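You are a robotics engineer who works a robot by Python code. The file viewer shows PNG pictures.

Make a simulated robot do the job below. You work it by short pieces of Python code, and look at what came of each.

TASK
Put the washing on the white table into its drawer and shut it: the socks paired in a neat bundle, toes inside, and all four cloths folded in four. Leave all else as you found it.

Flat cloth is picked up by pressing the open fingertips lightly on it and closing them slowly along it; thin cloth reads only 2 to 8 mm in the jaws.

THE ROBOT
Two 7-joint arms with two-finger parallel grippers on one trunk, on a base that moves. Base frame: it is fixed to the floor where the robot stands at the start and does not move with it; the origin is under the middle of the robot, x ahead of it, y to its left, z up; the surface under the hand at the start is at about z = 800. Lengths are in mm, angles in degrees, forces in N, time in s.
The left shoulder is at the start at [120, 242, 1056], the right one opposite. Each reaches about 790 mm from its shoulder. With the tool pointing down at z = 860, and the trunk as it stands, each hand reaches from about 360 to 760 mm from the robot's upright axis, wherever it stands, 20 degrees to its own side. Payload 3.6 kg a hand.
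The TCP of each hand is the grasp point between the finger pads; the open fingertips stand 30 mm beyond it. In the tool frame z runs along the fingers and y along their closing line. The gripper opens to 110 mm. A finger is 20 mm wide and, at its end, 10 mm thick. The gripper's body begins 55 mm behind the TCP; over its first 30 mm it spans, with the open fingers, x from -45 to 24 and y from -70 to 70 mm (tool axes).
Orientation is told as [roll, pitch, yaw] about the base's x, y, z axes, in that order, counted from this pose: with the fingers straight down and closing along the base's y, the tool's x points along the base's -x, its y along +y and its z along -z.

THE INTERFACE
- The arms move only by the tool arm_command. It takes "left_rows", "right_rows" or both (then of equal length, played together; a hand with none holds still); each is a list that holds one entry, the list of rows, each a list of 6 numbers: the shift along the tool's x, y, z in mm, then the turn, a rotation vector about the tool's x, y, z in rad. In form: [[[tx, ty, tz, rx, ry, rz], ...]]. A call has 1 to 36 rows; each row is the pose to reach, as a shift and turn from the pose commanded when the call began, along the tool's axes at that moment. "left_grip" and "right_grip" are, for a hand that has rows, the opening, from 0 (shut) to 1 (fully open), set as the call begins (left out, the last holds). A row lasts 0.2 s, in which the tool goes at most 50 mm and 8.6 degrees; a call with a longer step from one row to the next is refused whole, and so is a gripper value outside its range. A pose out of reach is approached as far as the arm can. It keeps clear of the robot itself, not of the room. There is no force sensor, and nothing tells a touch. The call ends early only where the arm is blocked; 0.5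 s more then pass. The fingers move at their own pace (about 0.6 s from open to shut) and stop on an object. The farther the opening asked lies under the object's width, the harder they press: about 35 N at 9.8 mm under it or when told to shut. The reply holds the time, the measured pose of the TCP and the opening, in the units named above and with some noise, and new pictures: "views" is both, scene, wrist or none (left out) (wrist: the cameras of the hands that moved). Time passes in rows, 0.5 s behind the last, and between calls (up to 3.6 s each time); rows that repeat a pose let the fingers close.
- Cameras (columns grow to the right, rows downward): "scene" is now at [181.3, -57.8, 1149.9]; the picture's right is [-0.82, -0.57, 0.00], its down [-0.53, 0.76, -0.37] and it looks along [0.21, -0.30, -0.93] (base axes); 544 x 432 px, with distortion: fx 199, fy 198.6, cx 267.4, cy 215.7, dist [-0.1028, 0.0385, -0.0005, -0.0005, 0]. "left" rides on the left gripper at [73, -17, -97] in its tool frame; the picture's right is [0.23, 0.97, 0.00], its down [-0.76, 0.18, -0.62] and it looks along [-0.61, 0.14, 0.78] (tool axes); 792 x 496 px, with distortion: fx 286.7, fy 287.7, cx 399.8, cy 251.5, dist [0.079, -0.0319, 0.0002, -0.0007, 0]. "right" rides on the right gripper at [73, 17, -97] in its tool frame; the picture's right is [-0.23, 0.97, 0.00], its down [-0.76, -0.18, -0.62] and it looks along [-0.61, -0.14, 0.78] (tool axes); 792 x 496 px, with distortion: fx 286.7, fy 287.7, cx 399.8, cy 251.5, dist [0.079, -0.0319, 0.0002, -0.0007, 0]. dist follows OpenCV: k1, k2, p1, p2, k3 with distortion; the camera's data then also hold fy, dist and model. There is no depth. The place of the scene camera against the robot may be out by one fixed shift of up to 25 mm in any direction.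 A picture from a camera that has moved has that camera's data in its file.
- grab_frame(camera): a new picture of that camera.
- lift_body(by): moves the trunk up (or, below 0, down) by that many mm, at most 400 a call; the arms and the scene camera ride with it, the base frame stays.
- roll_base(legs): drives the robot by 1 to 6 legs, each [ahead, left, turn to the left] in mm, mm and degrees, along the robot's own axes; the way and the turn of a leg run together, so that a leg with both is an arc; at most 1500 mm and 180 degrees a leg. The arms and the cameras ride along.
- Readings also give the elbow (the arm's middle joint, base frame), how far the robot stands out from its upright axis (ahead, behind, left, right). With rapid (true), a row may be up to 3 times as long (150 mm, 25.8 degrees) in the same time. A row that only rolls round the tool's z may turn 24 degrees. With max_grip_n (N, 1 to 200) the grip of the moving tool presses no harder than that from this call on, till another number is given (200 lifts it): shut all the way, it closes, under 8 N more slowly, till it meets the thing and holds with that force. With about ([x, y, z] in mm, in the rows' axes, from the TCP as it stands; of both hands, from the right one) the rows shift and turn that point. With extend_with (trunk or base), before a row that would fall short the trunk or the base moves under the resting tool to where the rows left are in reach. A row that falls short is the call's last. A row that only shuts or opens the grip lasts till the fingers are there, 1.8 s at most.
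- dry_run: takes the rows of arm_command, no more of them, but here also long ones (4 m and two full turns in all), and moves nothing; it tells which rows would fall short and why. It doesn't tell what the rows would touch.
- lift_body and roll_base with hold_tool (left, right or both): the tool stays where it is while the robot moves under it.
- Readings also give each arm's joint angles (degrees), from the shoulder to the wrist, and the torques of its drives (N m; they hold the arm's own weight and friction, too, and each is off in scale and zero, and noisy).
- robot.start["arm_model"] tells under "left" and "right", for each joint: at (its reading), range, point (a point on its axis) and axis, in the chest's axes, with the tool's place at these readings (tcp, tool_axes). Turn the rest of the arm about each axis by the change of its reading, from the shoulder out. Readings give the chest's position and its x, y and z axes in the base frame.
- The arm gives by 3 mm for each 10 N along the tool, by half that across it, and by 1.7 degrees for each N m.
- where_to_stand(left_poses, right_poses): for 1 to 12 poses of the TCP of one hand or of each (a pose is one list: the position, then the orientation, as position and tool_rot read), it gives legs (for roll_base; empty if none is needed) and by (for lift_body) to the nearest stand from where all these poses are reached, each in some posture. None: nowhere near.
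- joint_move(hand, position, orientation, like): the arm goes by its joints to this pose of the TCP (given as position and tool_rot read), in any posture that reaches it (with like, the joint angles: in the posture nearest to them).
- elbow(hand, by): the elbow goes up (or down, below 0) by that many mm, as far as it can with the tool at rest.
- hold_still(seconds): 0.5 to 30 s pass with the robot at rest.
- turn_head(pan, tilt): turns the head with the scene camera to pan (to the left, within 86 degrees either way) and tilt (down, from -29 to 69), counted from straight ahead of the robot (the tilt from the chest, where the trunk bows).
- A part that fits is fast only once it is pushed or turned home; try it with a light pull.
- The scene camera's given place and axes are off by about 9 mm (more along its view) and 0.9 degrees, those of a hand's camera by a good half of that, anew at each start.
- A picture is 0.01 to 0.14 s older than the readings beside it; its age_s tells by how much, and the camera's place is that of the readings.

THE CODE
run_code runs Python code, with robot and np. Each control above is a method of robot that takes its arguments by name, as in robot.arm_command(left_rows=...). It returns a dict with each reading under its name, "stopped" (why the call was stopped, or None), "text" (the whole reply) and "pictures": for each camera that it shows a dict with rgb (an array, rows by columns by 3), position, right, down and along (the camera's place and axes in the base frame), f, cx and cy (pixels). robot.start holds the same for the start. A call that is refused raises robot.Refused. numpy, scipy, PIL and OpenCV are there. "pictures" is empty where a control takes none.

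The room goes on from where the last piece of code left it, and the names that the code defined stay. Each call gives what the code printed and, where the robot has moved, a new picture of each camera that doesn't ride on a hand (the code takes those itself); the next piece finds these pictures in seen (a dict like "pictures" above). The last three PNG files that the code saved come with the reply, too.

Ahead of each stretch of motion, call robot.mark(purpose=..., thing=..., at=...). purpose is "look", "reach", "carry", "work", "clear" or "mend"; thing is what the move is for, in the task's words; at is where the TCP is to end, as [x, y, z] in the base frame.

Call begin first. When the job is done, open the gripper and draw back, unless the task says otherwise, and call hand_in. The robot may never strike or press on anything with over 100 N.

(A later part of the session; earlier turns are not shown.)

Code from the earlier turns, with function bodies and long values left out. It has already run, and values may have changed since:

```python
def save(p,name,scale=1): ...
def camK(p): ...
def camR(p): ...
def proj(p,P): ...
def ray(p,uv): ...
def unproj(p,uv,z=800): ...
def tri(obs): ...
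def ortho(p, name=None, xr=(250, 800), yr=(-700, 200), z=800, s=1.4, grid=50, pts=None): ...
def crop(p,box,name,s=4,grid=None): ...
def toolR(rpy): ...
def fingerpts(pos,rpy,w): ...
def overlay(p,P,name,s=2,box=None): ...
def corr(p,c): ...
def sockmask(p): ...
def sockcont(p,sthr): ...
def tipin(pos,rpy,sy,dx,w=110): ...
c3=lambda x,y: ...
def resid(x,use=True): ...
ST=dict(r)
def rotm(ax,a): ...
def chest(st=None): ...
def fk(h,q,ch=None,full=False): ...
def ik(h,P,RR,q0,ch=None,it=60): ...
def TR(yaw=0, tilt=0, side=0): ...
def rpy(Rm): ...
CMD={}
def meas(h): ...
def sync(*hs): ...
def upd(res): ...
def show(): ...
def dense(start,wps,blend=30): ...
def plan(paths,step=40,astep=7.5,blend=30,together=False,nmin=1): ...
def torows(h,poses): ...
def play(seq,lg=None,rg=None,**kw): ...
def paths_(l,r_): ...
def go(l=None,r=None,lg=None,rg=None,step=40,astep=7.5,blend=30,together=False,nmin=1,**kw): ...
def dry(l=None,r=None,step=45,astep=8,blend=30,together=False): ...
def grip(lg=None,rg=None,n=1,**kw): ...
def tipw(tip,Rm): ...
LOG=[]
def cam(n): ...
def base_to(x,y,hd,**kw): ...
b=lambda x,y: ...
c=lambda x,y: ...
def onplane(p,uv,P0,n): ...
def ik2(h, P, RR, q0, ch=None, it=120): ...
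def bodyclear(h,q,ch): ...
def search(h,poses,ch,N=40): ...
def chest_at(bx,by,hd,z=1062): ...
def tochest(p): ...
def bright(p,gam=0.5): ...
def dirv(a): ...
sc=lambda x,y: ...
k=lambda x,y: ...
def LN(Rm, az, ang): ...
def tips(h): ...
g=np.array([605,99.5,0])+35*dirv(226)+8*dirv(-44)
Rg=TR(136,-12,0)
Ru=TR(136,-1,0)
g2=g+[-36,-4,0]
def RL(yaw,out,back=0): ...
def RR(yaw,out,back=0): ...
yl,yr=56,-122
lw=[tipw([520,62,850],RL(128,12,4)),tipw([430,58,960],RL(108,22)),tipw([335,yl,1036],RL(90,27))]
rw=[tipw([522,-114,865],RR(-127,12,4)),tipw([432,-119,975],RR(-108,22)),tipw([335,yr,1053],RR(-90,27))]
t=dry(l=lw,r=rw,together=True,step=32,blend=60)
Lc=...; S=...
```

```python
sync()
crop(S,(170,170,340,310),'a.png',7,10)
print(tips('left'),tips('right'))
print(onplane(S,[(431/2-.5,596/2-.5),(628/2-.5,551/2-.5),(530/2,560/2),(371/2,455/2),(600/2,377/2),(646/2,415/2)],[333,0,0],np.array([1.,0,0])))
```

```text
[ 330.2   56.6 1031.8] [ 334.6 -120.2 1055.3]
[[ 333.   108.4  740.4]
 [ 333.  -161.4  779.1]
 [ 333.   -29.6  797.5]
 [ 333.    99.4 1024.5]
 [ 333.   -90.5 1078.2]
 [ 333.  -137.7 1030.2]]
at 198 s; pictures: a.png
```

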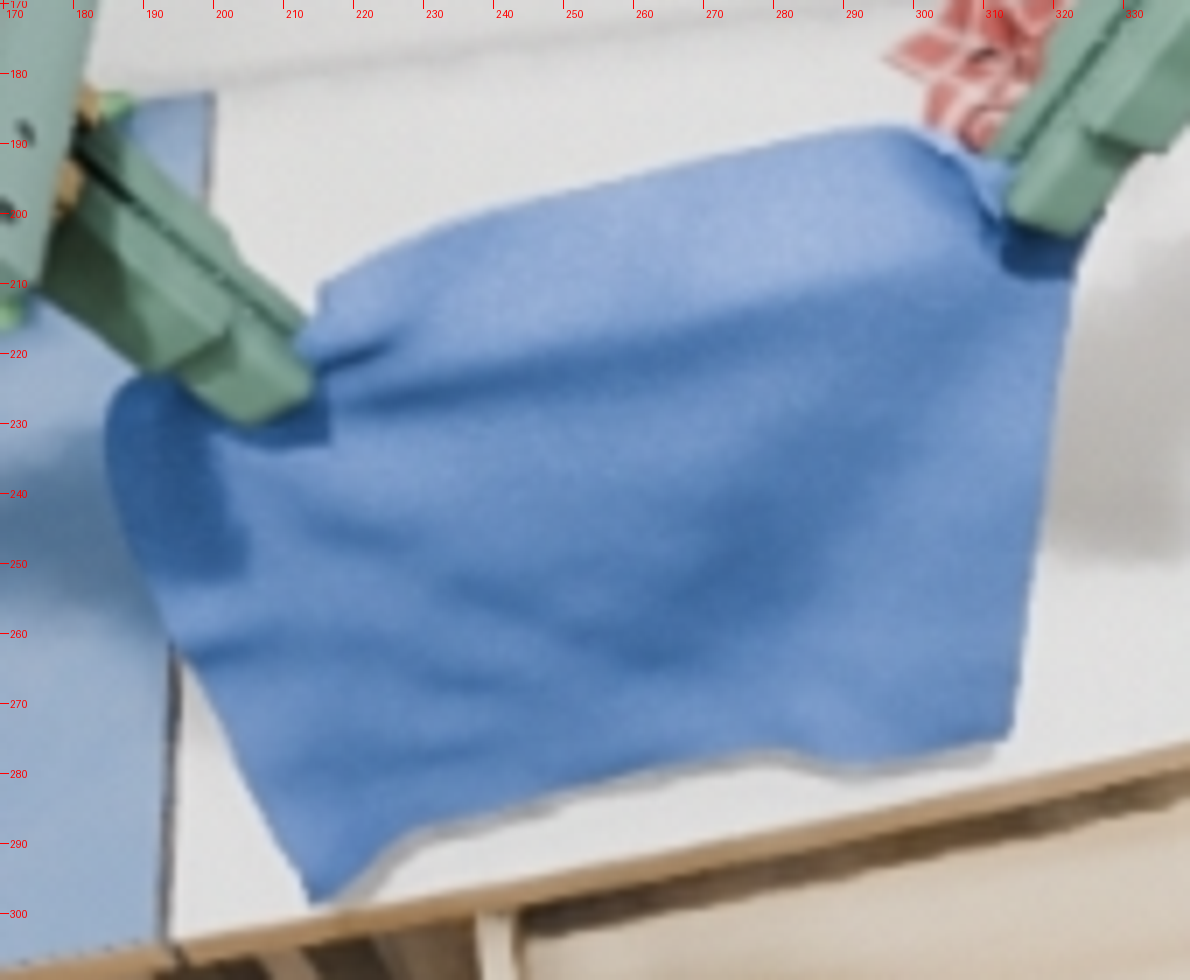

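```python
robot.mark(purpose="work", thing="blue cloth (first fold)", at=[385,66,842])
prof=[(357,1026,27),(412,972,25),(472,922,23),(520,892,22)]
lw=[tipw([x-(520-335)*0-(x-335)/185*14,57,z-19+(x-335)/185*11],RL(90,o)) for x,z,o in prof]
rw=[tipw([x,-121,z],RR(-90,o)) for x,z,o in prof]
t=dry(l=lw,r=rw,together=True,step=26)
go(l=lw,r=rw,together=True,step=26);show()
S=cam('scene');ortho(S,'s.png',xr=(280,620),yr=(-230,170),z=802,s=2.5,grid=25);Lc=cam('left');Rc=cam('right')
ortho(Lc,'l.png',xr=(280,620),yr=(-230,170),z=802,s=2.5,grid=25);ortho(Rc,'r.png',xr=(280,620),yr=(-230,170),z=802,s=2.5,grid=25)
```

```text
11 rows: every row is in reach
l [505.3  68.7 914. ] [ 0.  22.1 89.9] w 4.5 d [-0.7  0.5  2.2] q [  94.   18.  -92.   67. -101.   81.  -68.] el [ 295.  338. 1119.]
r [ 520.1 -131.2  918.1] [  0.2  22.1 -89.6] w 3.8 d [ 0.1  1.  -1.7] q [ 98.  31. -97.  68. -93.  81. -81.] el [ 278. -354. 1138.]
t 201.2 base [-90.9, 22.5, 0.2] chest [-25.6, 22.0, 1155.3] out [667.0, 324.0, 379.0, 448.0]
at 201 s; pictures: scene, s.png, l.png, r.png
```

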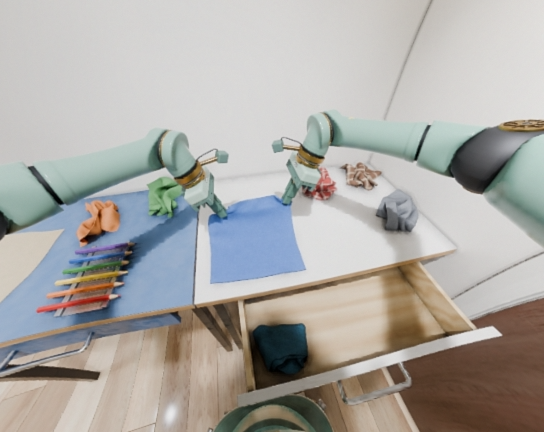

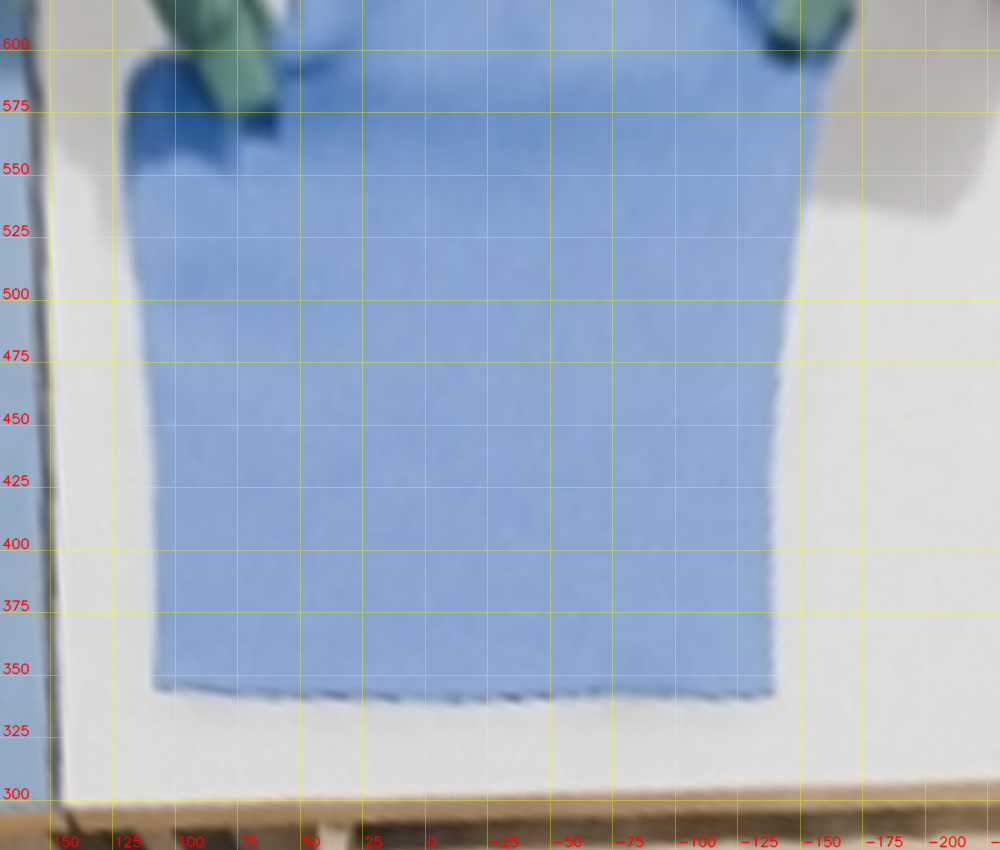

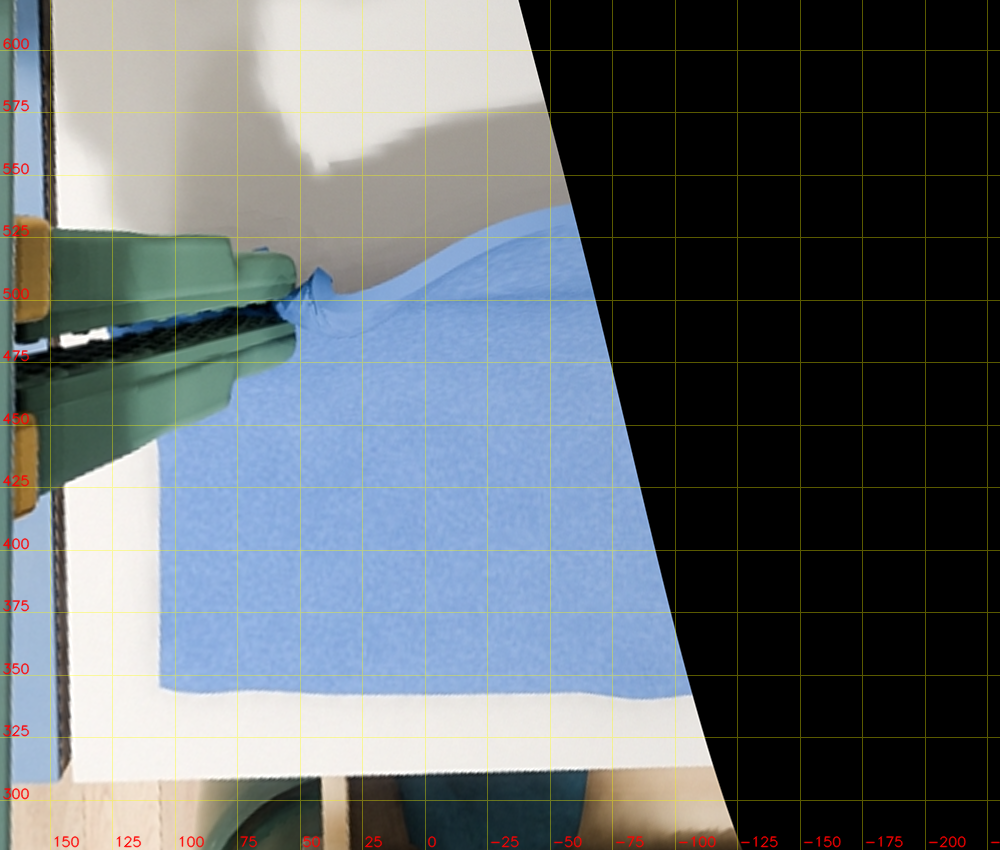

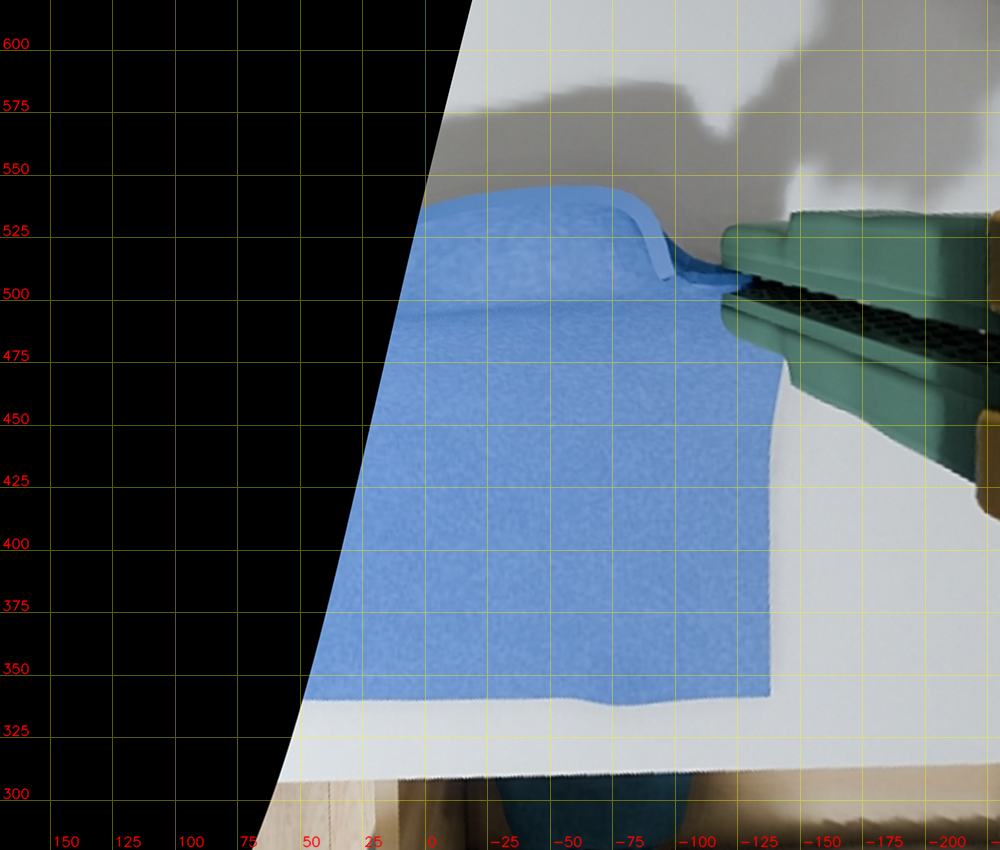

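```python
def DL(yaw,ln,az): return LN(TR(yaw),az,ln)
lw=[tipw([478,57,884],DL(82,23,97)),tipw([437,58,872],DL(68,25,112)),tipw([402,60,843],DL(55,28,125)),tipw([380,62,815],DL(47,30,133))]
rw=[tipw([480,-121,897],DL(-82,23,-97)),tipw([430,-120,884],DL(-68,25,-112)),tipw([388,-119,849],DL(-55,26,-125)),tipw([363,-118,814],DL(-47,26,-133))]
t=dry(l=lw,r=rw,together=True,step=20)
if 'every row' in t:
    go(l=lw,r=rw,together=True,step=20);show()
    S=cam('scene');ortho(S,'s.png',xr=(280,560),yr=(-230,170),z=805,s=2.5,grid=25);Lc=cam('left');Rc=cam('right')
    save(Lc,'l.png',1.3);save(Rc,'r.png',1.3)
```

```text
11 rows: every row is in reach
l [370.   73.5 842.9] [-30.3   2.4  46.2] w 4.4 d [0.2 0.5 1.9] q [  89.   34. -106.  117. -149.   62.  -53.] el [ 255.  421. 1091.]
r [ 353.3 -128.8  838.4] [ 26.1   1.7 -46.4] w 3.8 d [-0.7 -1.2 -2.6] q [  92.   52. -109.  124. -142.   58.  -64.] el [ 208. -446. 1107.]
t 204.0 base [-90.9, 22.5, 0.2] chest [-25.5, 22.1, 1154.8] out [494.0, 324.0, 461.0, 539.0]
at 204 s; pictures: scene, s.png, l.png, r.png
```

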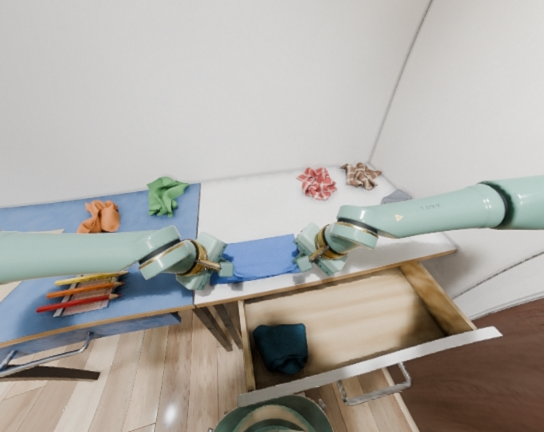

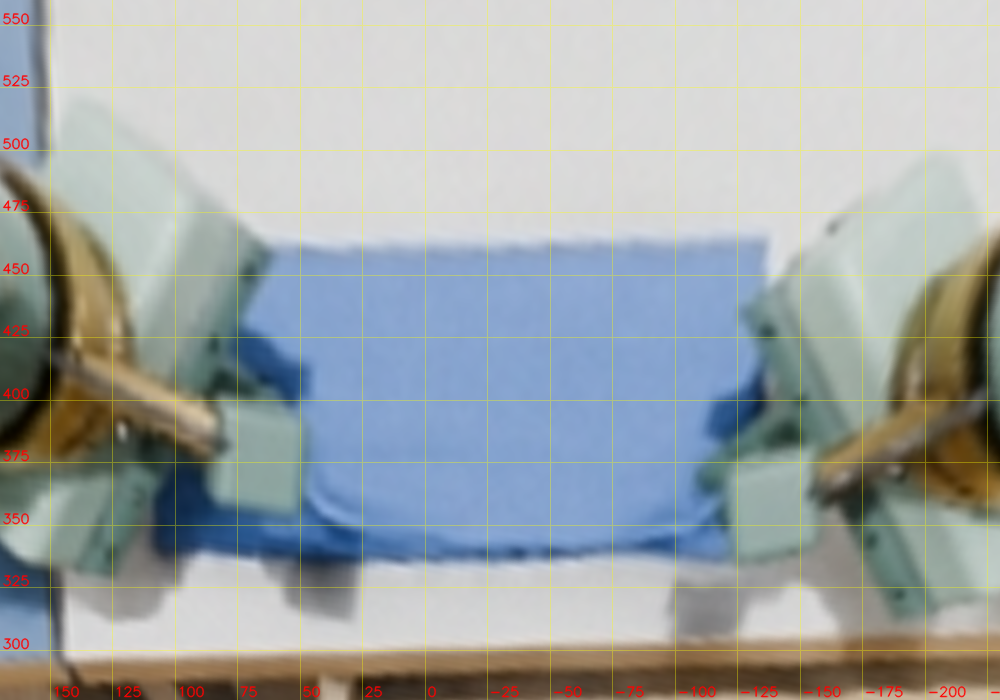

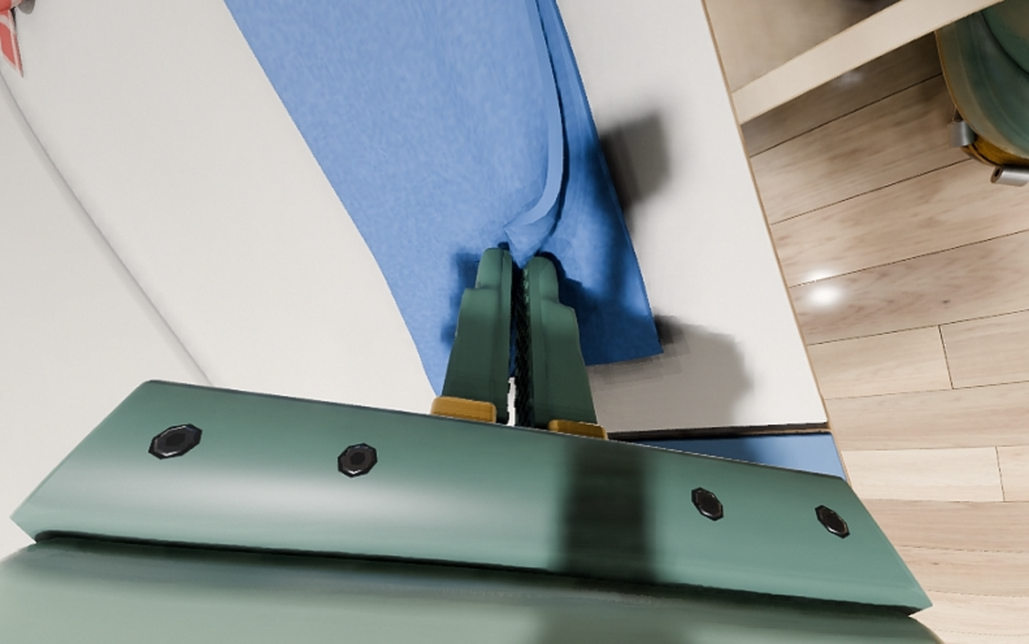

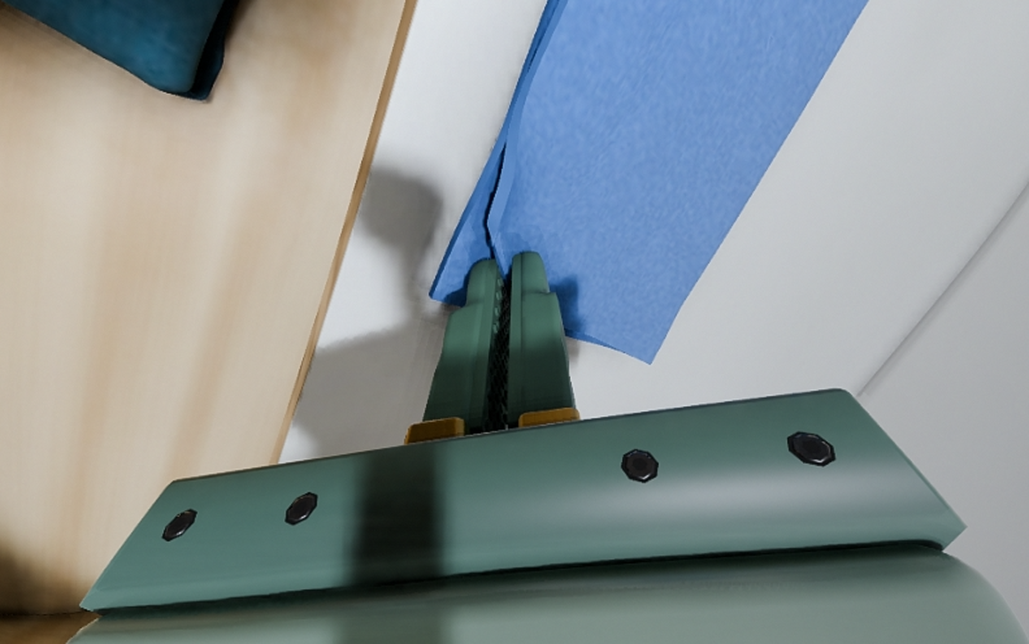

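```python
Rl,Rr=CMD['left'][1],CMD['right'][1]
go(l=[tipw([374,63,813],Rl)],r=[tipw([358,-118,815],Rr)],step=8)
robot.mark(purpose="clear", thing="blue cloth", at=[380,-40,900])
lw=[tipw([352,86,822],Rl),tipw([350,110,870],DL(45,18,120)),([385,215,945],TR(30))]
rw=[tipw([342,-134,826],Rr),tipw([345,-140,870],DL(-40,15,-130)),([375,-60,925],TR(-12))]
t=dry(l=lw,r=rw,together=True)
p=plan({'left':lw,'right':rw},step=[14,28,35],blend=15,together=True)
play({h:[CMD[h]]*2+p[h] for h in p},lg=18,rg=18,max_grip_n=100);show()
S=cam('scene');ortho(S,'s.png',xr=(280,560),yr=(-230,170),z=805,s=2.5,grid=25);Rc=cam('right');ortho(Rc,'r.png',xr=(280,560),yr=(-230,170),z=805,s=2.5,grid=25);save(Rc,'a.png',1.3)
```

```text
8 rows: every row is in reach
l [386.4 217.3 945.3] [-0.4 -0.1 29.6] w 18.2 d [1.4 2.3 0.3] q [ 116.   42. -113.  109. -109.   88. -113.] el [ 233.  453. 1210.]
r [372.5 -59.9 922.9] [  0.1   0.  -11.6] w 17.6 d [-2.5  0.1 -2.1] q [ 113.   24. -112.  105. -107.   84. -115.] el [ 286. -320. 1207.]
t 212.4 base [-90.9, 22.5, 0.2] chest [-26.3, 21.4, 1154.6] out [535.0, 324.0, 502.0, 412.0]
at 212 s; pictures: scene, s.png, r.png, a.png
```

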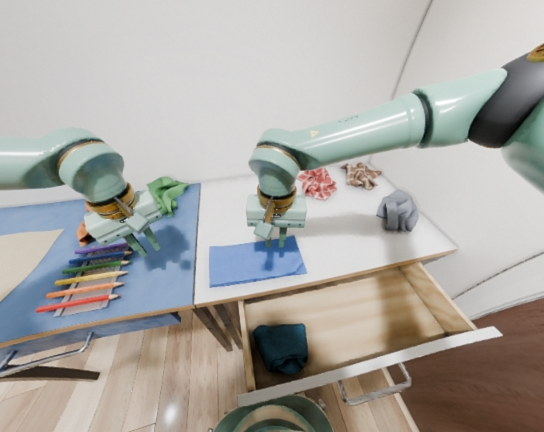

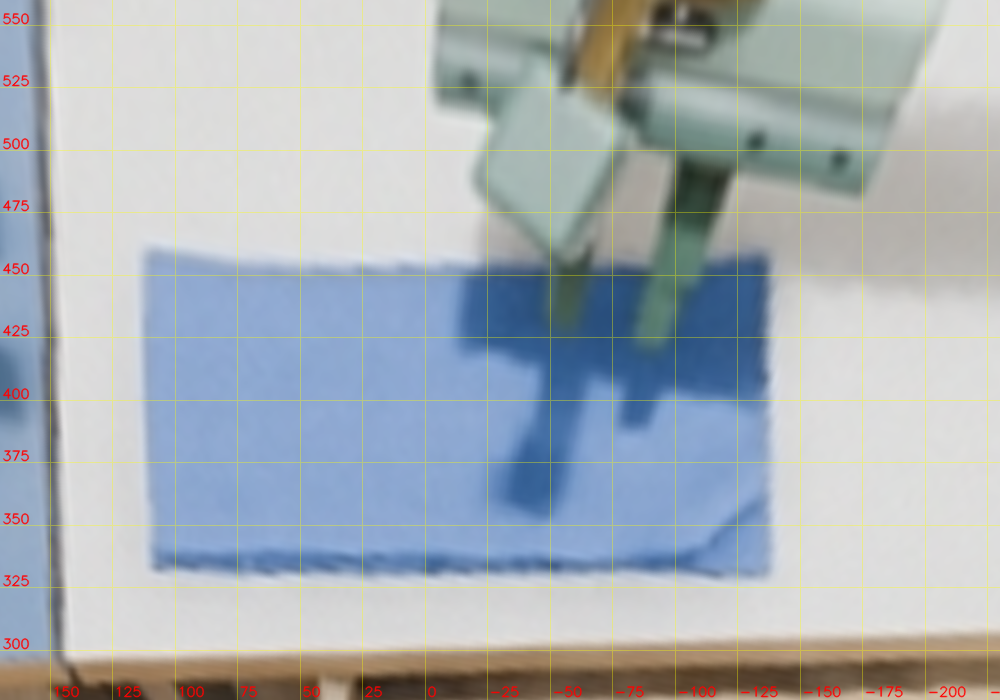

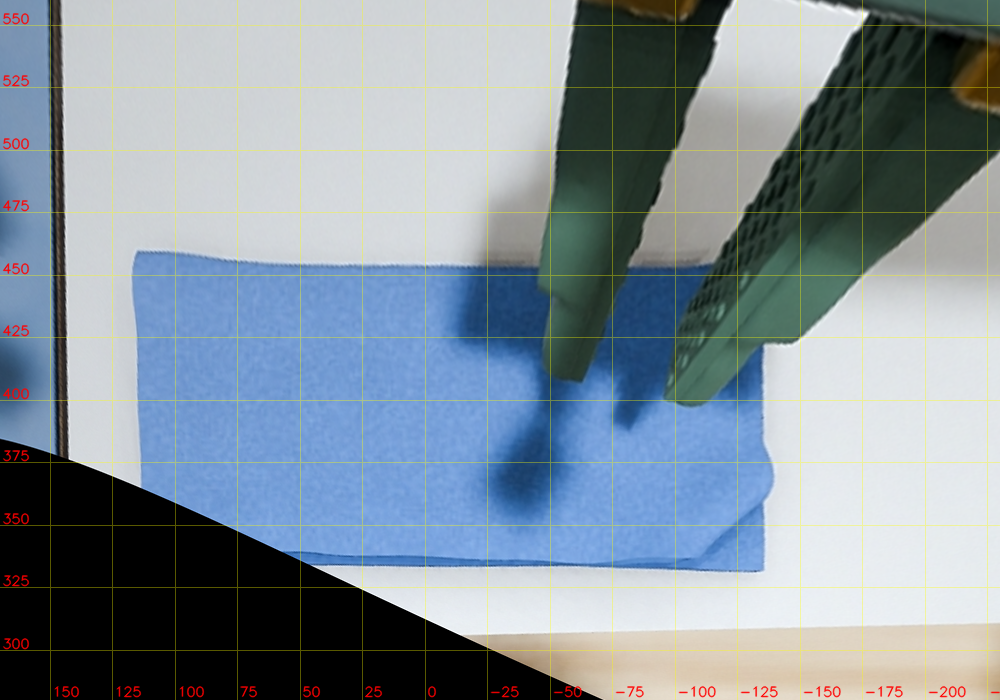

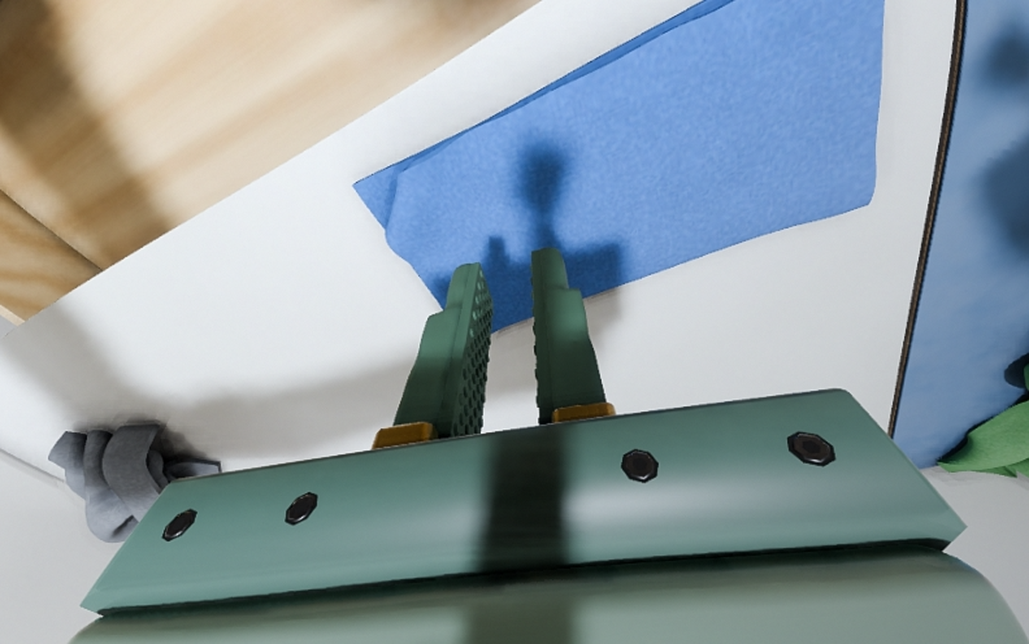

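```python
sync()
robot.mark(purpose="reach", thing="blue cloth's middle", at=[395,-10.5,831])
g=np.array([395,-10.5,0]);Rg=TR(-0.5)
go(r=[tipw(g+[0,0,835],Rg),tipw(g+[0,0,801],Rg)],rg=58,step=[22,12],blend=10,max_grip_n=100);show()
Rc=cam('right');crop(Rc,(150,0,700,330),'b.png',2)
play({'right':[CMD['right']]*7},rg=0,max_grip_n=7.5);show()
Rc=cam('right');crop(Rc,(150,0,700,330),'a.png',2)
```

```text
l [385.1 217.8 946.6] [-0.4 -0.2 29.6] w 18.2 d [-1.3  0.5  1.3] q [ 116.   42. -113.  109. -109.   88. -113.] el [ 233.  453. 1210.]
r [397.7  -9.3 835.9] [-0.2 -0.3 -0.6] w 57.8 d [2.7 1.2 4.9] q [ 102.   12. -115.   89. -110.   77. -125.] el [ 307. -255. 1149.]
t 214.2 base [-90.9, 22.5, 0.2] chest [-26.8, 23.2, 1154.1] out [546.0, 324.0, 502.0, 351.0]
l [385.2 217.8 946.1] [-0.4 -0.1 29.6] w 18.2 d [-1.2  0.5  0.8] q [ 116.   42. -113.  109. -109.   88. -113.] el [ 234.  457. 1210.]
r [397.8  -9.1 836. ] [-0.1 -0.6 -0.4] w 24.5 d [2.8 1.4 5. ] q [ 102.   12. -115.   89. -110.   77. -125.] el [ 307. -255. 1149.]
t 218.5 base [-90.9, 22.5, 0.2] chest [-26.5, 23.3, 1153.9] out [545.0, 324.0, 502.0, 350.0]
at 219 s; pictures: scene, b.png, a.png
```

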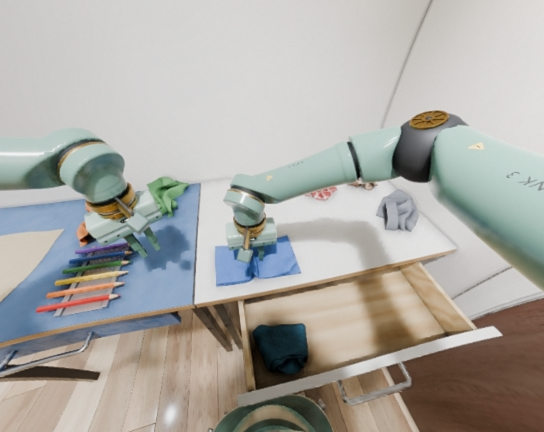

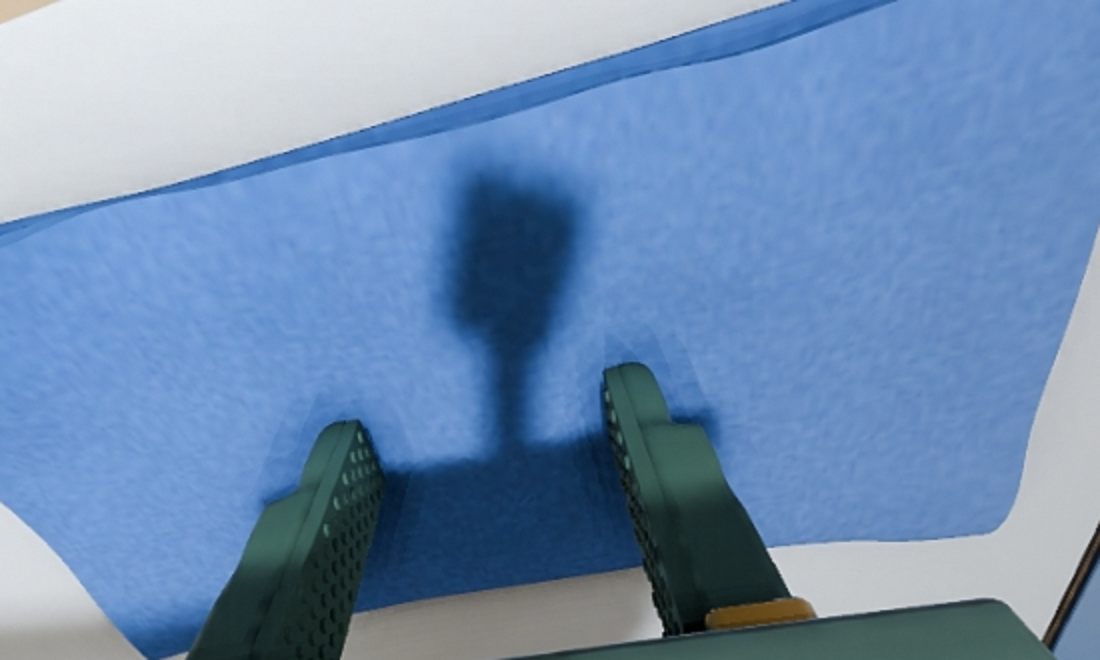

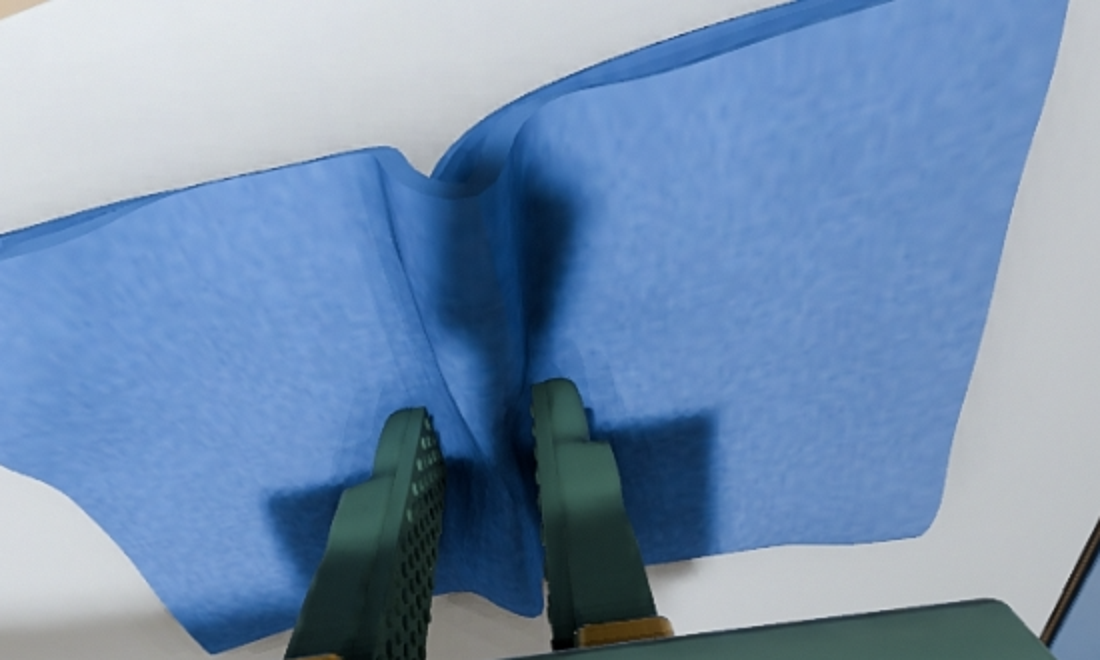

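```python
play({'right':[tipw(g+[0,0,802.5],Rg)]*3},rg=0,max_grip_n=25);show()
Rc=cam('right');crop(Rc,(150,0,700,330),'b.png',2)
robot.mark(purpose="work", thing="blue cloth (second fold)", at=[385,-10,955])
go(r=[tipw(g+[0,0,860],Rg),tipw(g+[-6,-10,930],Rg)],step=22);show()
Rc=cam('right');crop(Rc,(150,0,700,330),'a.png',2);S=cam('scene');crop(S,(180,180,340,320),'s.png',6)
```

```text
l [385.2 217.9 946.2] [-0.4 -0.1 29.6] w 18.2 d [-1.2  0.6  0.9] q [ 116.   42. -113.  109. -109.   88. -113.] el [ 234.  457. 1210.]
r [398.8  -9.8 837. ] [ 0.1 -0.3 -0.3] w 11.0 d [3.8 0.7 4.5] q [ 102.   12. -115.   89. -110.   77. -125.] el [ 307. -256. 1147.]
t 219.5 base [-90.9, 22.5, 0.2] chest [-26.5, 23.4, 1153.8] out [546.0, 324.0, 502.0, 351.0]
l [385.6 217.2 944. ] [-0.3 -0.1 29.8] w 18.2 d [-0.8 -0.1 -1.3] q [ 116.   42. -113.  109. -109.   88. -113.] el [ 234.  457. 1210.]
r [389.8 -20.5 960.4] [ 0.1 -0.4 -0.8] w 10.5 d [0.8 0.  0.4] q [ 116.   17. -110.   97. -102.   87. -129.] el [ 291. -286. 1226.]
t 221.3 base [-90.9, 22.5, 0.2] chest [-26.0, 22.8, 1152.7] out [539.0, 324.0, 502.0, 373.0]
at 222 s; pictures: scene, b.png, a.png, s.png
```

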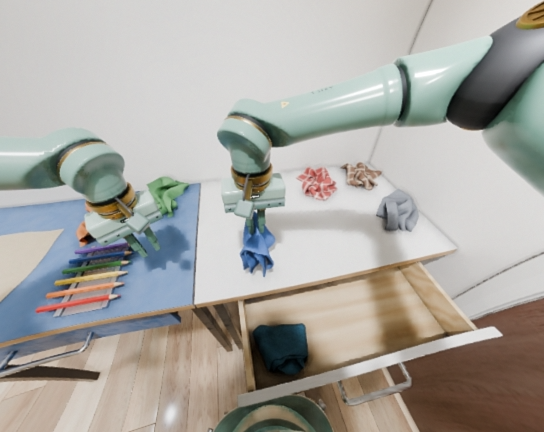

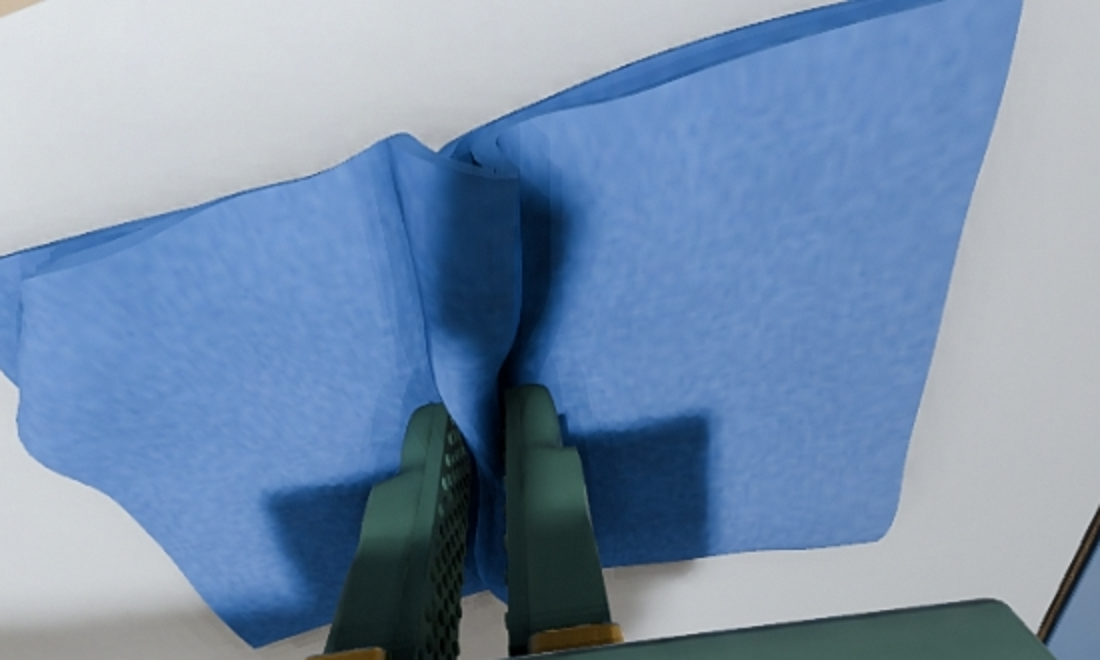

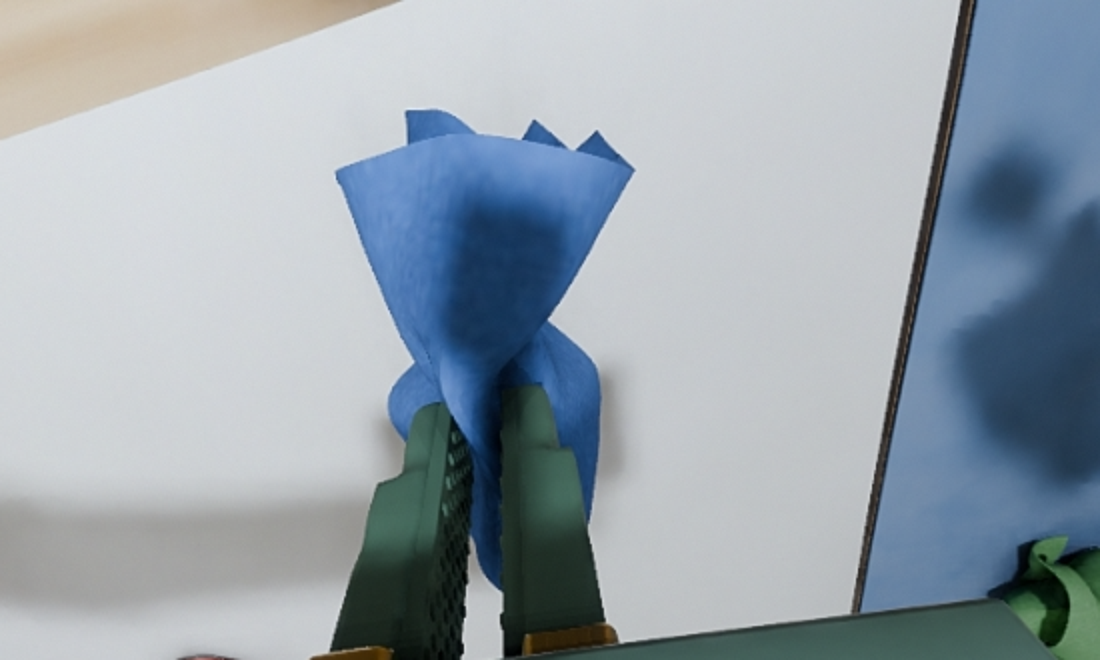

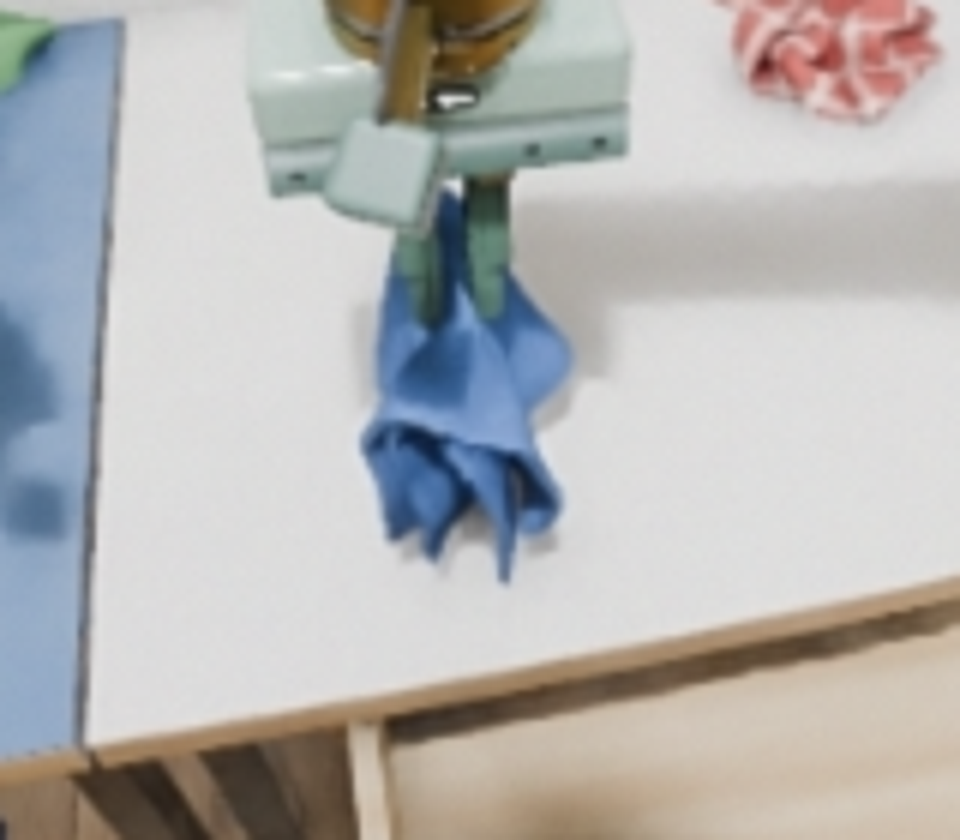

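```python
robot.mark(purpose="carry", thing="blue cloth", at=[229,-468,710])
Rd=TR(1.5)
w=[tipw([330,-150,935],Rd),tipw([236,-270,915],Rd),tipw([231,-300,800],Rd)]
lay=[tipw([230,-335,757],Rd),tipw([230,-385,716],TR(1.5,0,4)),tipw([230,-430,692],TR(1.5,0,10)),tipw([230,-462,682],TR(1.5,0,15))]
t=dry(r=w+lay,step=30,blend=50)
if 'every row' in t:
    go(r=w+lay,step=[35,35,28,20,20,20,16],blend=45);show()
    Rc=cam('right');save(bright(Rc,0.8),'r.png',1.4);S=cam('scene');crop(bright(S,0.8),(300,230,500,380),'s.png',5)
```

```text
22 rows: right hand would fall short: row 21, 22 (row 21: joint 3, 7 at its end (1 is at the shoulder); short by 29.0 mm and 4.0 degrees; another posture of the arm reaches the last pose; with extend_with the robot looks for a place from which the rows are in reach)
at 222 s; pictures: scene
```

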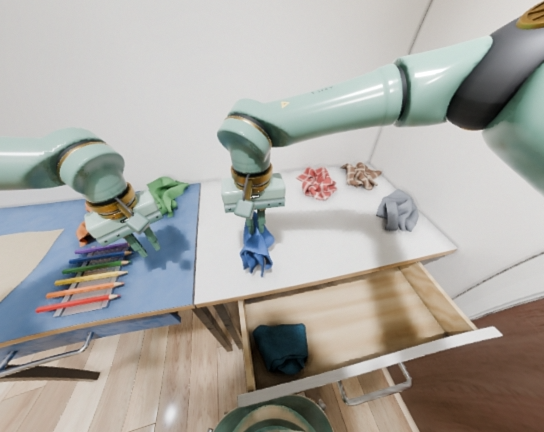

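```python
def simq(h,seq):
    q=np.array(ST[h+'_joint angles']);out=[]
    for P,Rm in seq:
        q,e=ik2(h,P,Rm,q,None,14);out.append((q.copy(),e,fk(h,q,None,True)[2][3]))
    return out
for sd,yw in((0,1.5),(8,1.5),(-8,1.5),(8,-5)):
    lay=[tipw([230,-335,757],Rd),tipw([230,-385,716],TR(1.5,0,sd*.3)),tipw([230,-430,692],TR((1.5+yw)/2,0,sd*.7)),tipw([230,-462,682],TR(yw,0,sd))]
    print(sd,yw);dry(r=w+lay,step=30,blend=50)
    o=simq('right',plan({'right':w+lay},30,7.5,50)['right']);print(o[-1],min(x[2][1] for x in o))
```

```text
0 1.5
21 rows: every row is in reach
(array([  73.3,   84.4, -111.2,  103.1, -121.2,   51.8, -168.1]), np.float64(3.3408993641586087e-13), array([  43.4, -526.1, 1113.9])) -526.111897073206
8 1.5
22 rows: right hand would fall short: row 21, 22 (row 21: joint 7 at its end (1 is at the shoulder); short by 7.0 mm and 0.0 degrees; another posture of the arm reaches the last pose; with extend_with the robot looks for a place from which the rows are in reach)
(array([  74.5,   84.9, -112.7,   97.6, -102.4,   47.5, -172. ]), np.float64(41.643037671945066), array([  40.8, -526.7, 1115.7])) -526.8923523659842
-8 1.5
21 rows: every row is in reach
(array([  73.5,   82.5, -112.1,  107.3, -137.3,   59. , -156.2]), np.float64(1.8914019286866594e-13), array([  52. , -524. , 1109.2])) -524.0465383488392
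8 -5
22 rows: right hand would fall short: row 22 (row 22: joint 3, 7 at its end (1 is at the shoulder); short by 8.0 mm and 1.0 degrees; another posture of the arm reaches the last pose; with extend_with the robot looks for a place from which the rows are in reach)
(array([  71.4,   85.5, -109.6,   98.2, -103. ,   46.5, -172. ]), np.float64(16.919307430174012), array([  37.5, -527.2, 1115.7])) -527.205256039633
at 224 s; pictures: scene
```

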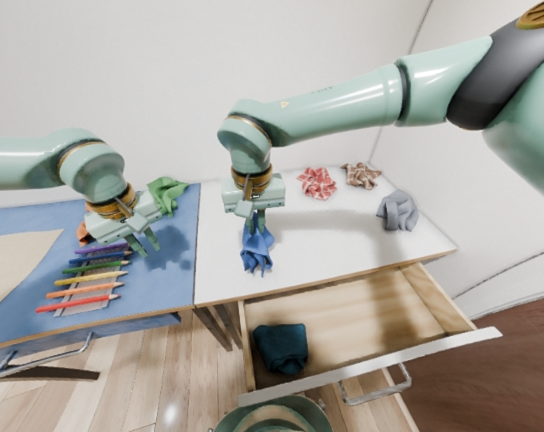

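```python
lay=[tipw([230,-335,757],Rd),tipw([230,-385,716],Rd),tipw([230,-430,692],Rd),tipw([230,-460,682],Rd)]
go(r=w+lay,step=[35,35,28,20,20,20,16],blend=45);show()
Rc=cam('right');save(bright(Rc,0.8),'r.png',1.4);S=cam('scene');crop(bright(S,0.8),(300,230,500,380),'s.png',5)
```

```text
l [385.4 217.3 944. ] [-0.4 -0.1 29.8] w 18.2 d [-1.   0.  -1.3] q [ 116.   42. -113.  109. -109.   88. -113.] el [ 235.  454. 1208.]
r [ 233.1 -460.7  713.7] [-0.2 -0.4  1.7] w 10.3 d [ 3.1 -0.7  1.7] q [  86.   83. -124.  103. -121.   50. -166.] el [  51. -525. 1120.]
t 228.8 base [-90.9, 22.5, 0.2] chest [-26.4, 22.9, 1153.1] out [535.0, 324.0, 503.0, 611.0]
at 229 s; pictures: scene, r.png, s.png
```

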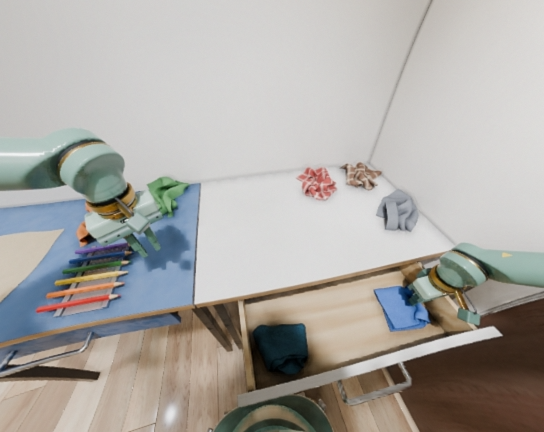

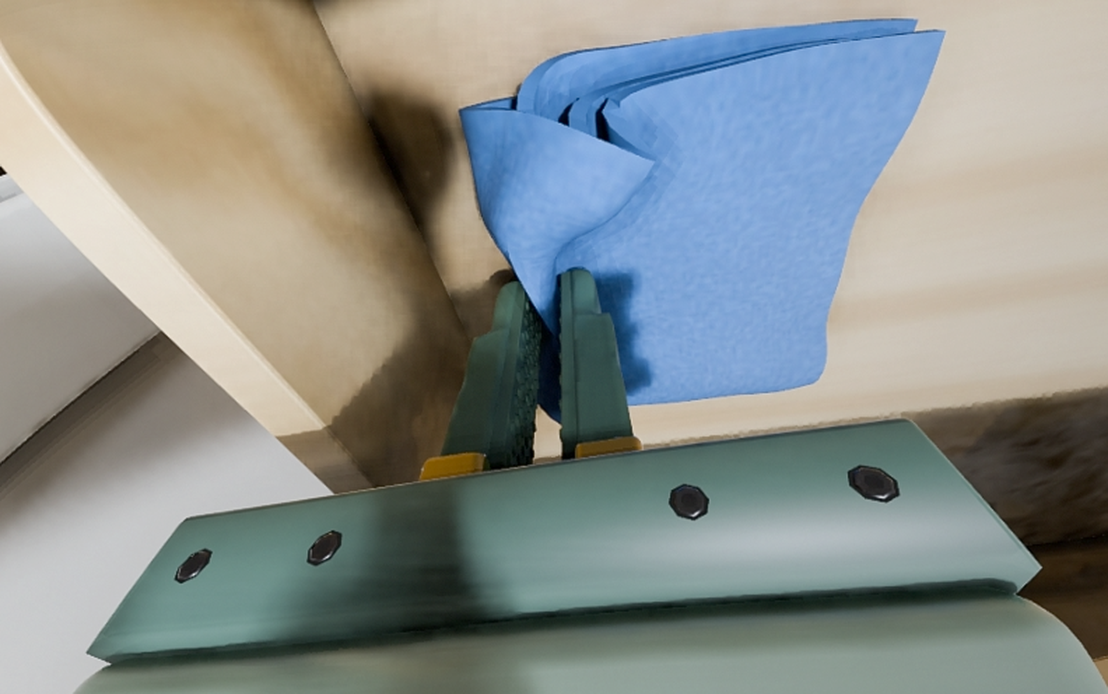

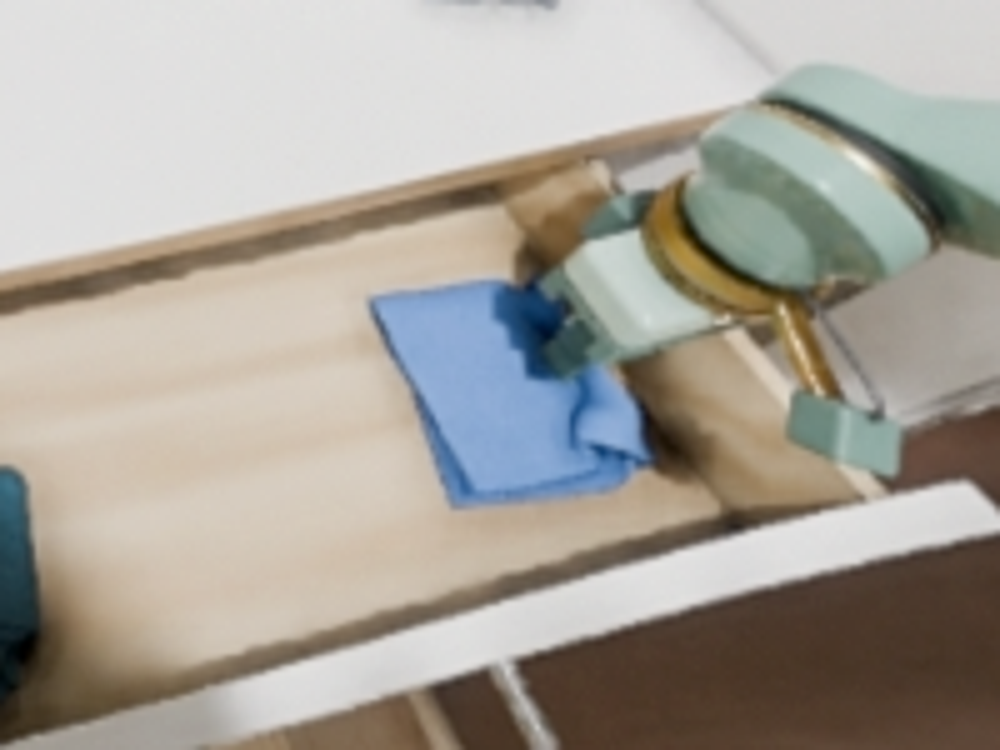

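```python
robot.mark(purpose="clear", thing="blue cloth", at=[235,-430,850])
out=[tipw([229,-470,692],TR(0.5)),tipw([229,-470,725],TR(-2)),tipw([236,-440,815],TR(-10))]
t=dry(r=out)
play({'right':[CMD['right']]*2+plan({'right':out},step=[8,15,30],blend=8)['right']},rg=26,max_grip_n=100);show()
Rc=cam('right');save(bright(Rc,0.8),'r.png',1.4);S=cam('scene');crop(bright(S,0.8),(300,230,500,380),'s.png',5)
ortho(Rc,'a.png',xr=(120,330),yr=(-530,-290),z=674,s=3.5,grid=25)
```

```text
4 rows: every row is in reach
l [385.6 216.9 943.9] [-0.3 -0.1 29.6] w 18.2 d [-0.8 -0.4 -1.4] q [ 116.   42. -113.  109. -109.   89. -113.] el [ 235.  454. 1208.]
r [ 238.  -440.9  844.2] [ -0.3  -0.1 -10.1] w 26.3 d [ 2.  -0.9 -0.8] q [  94.   97. -108.  121. -126.   82. -167.] el [ -13. -535. 1147.]
t 236.1 base [-90.9, 22.5, 0.2] chest [-26.1, 22.5, 1153.0] out [535.0, 324.0, 502.0, 618.0]
at 236 s; pictures: scene, r.png, s.png, a.png
```

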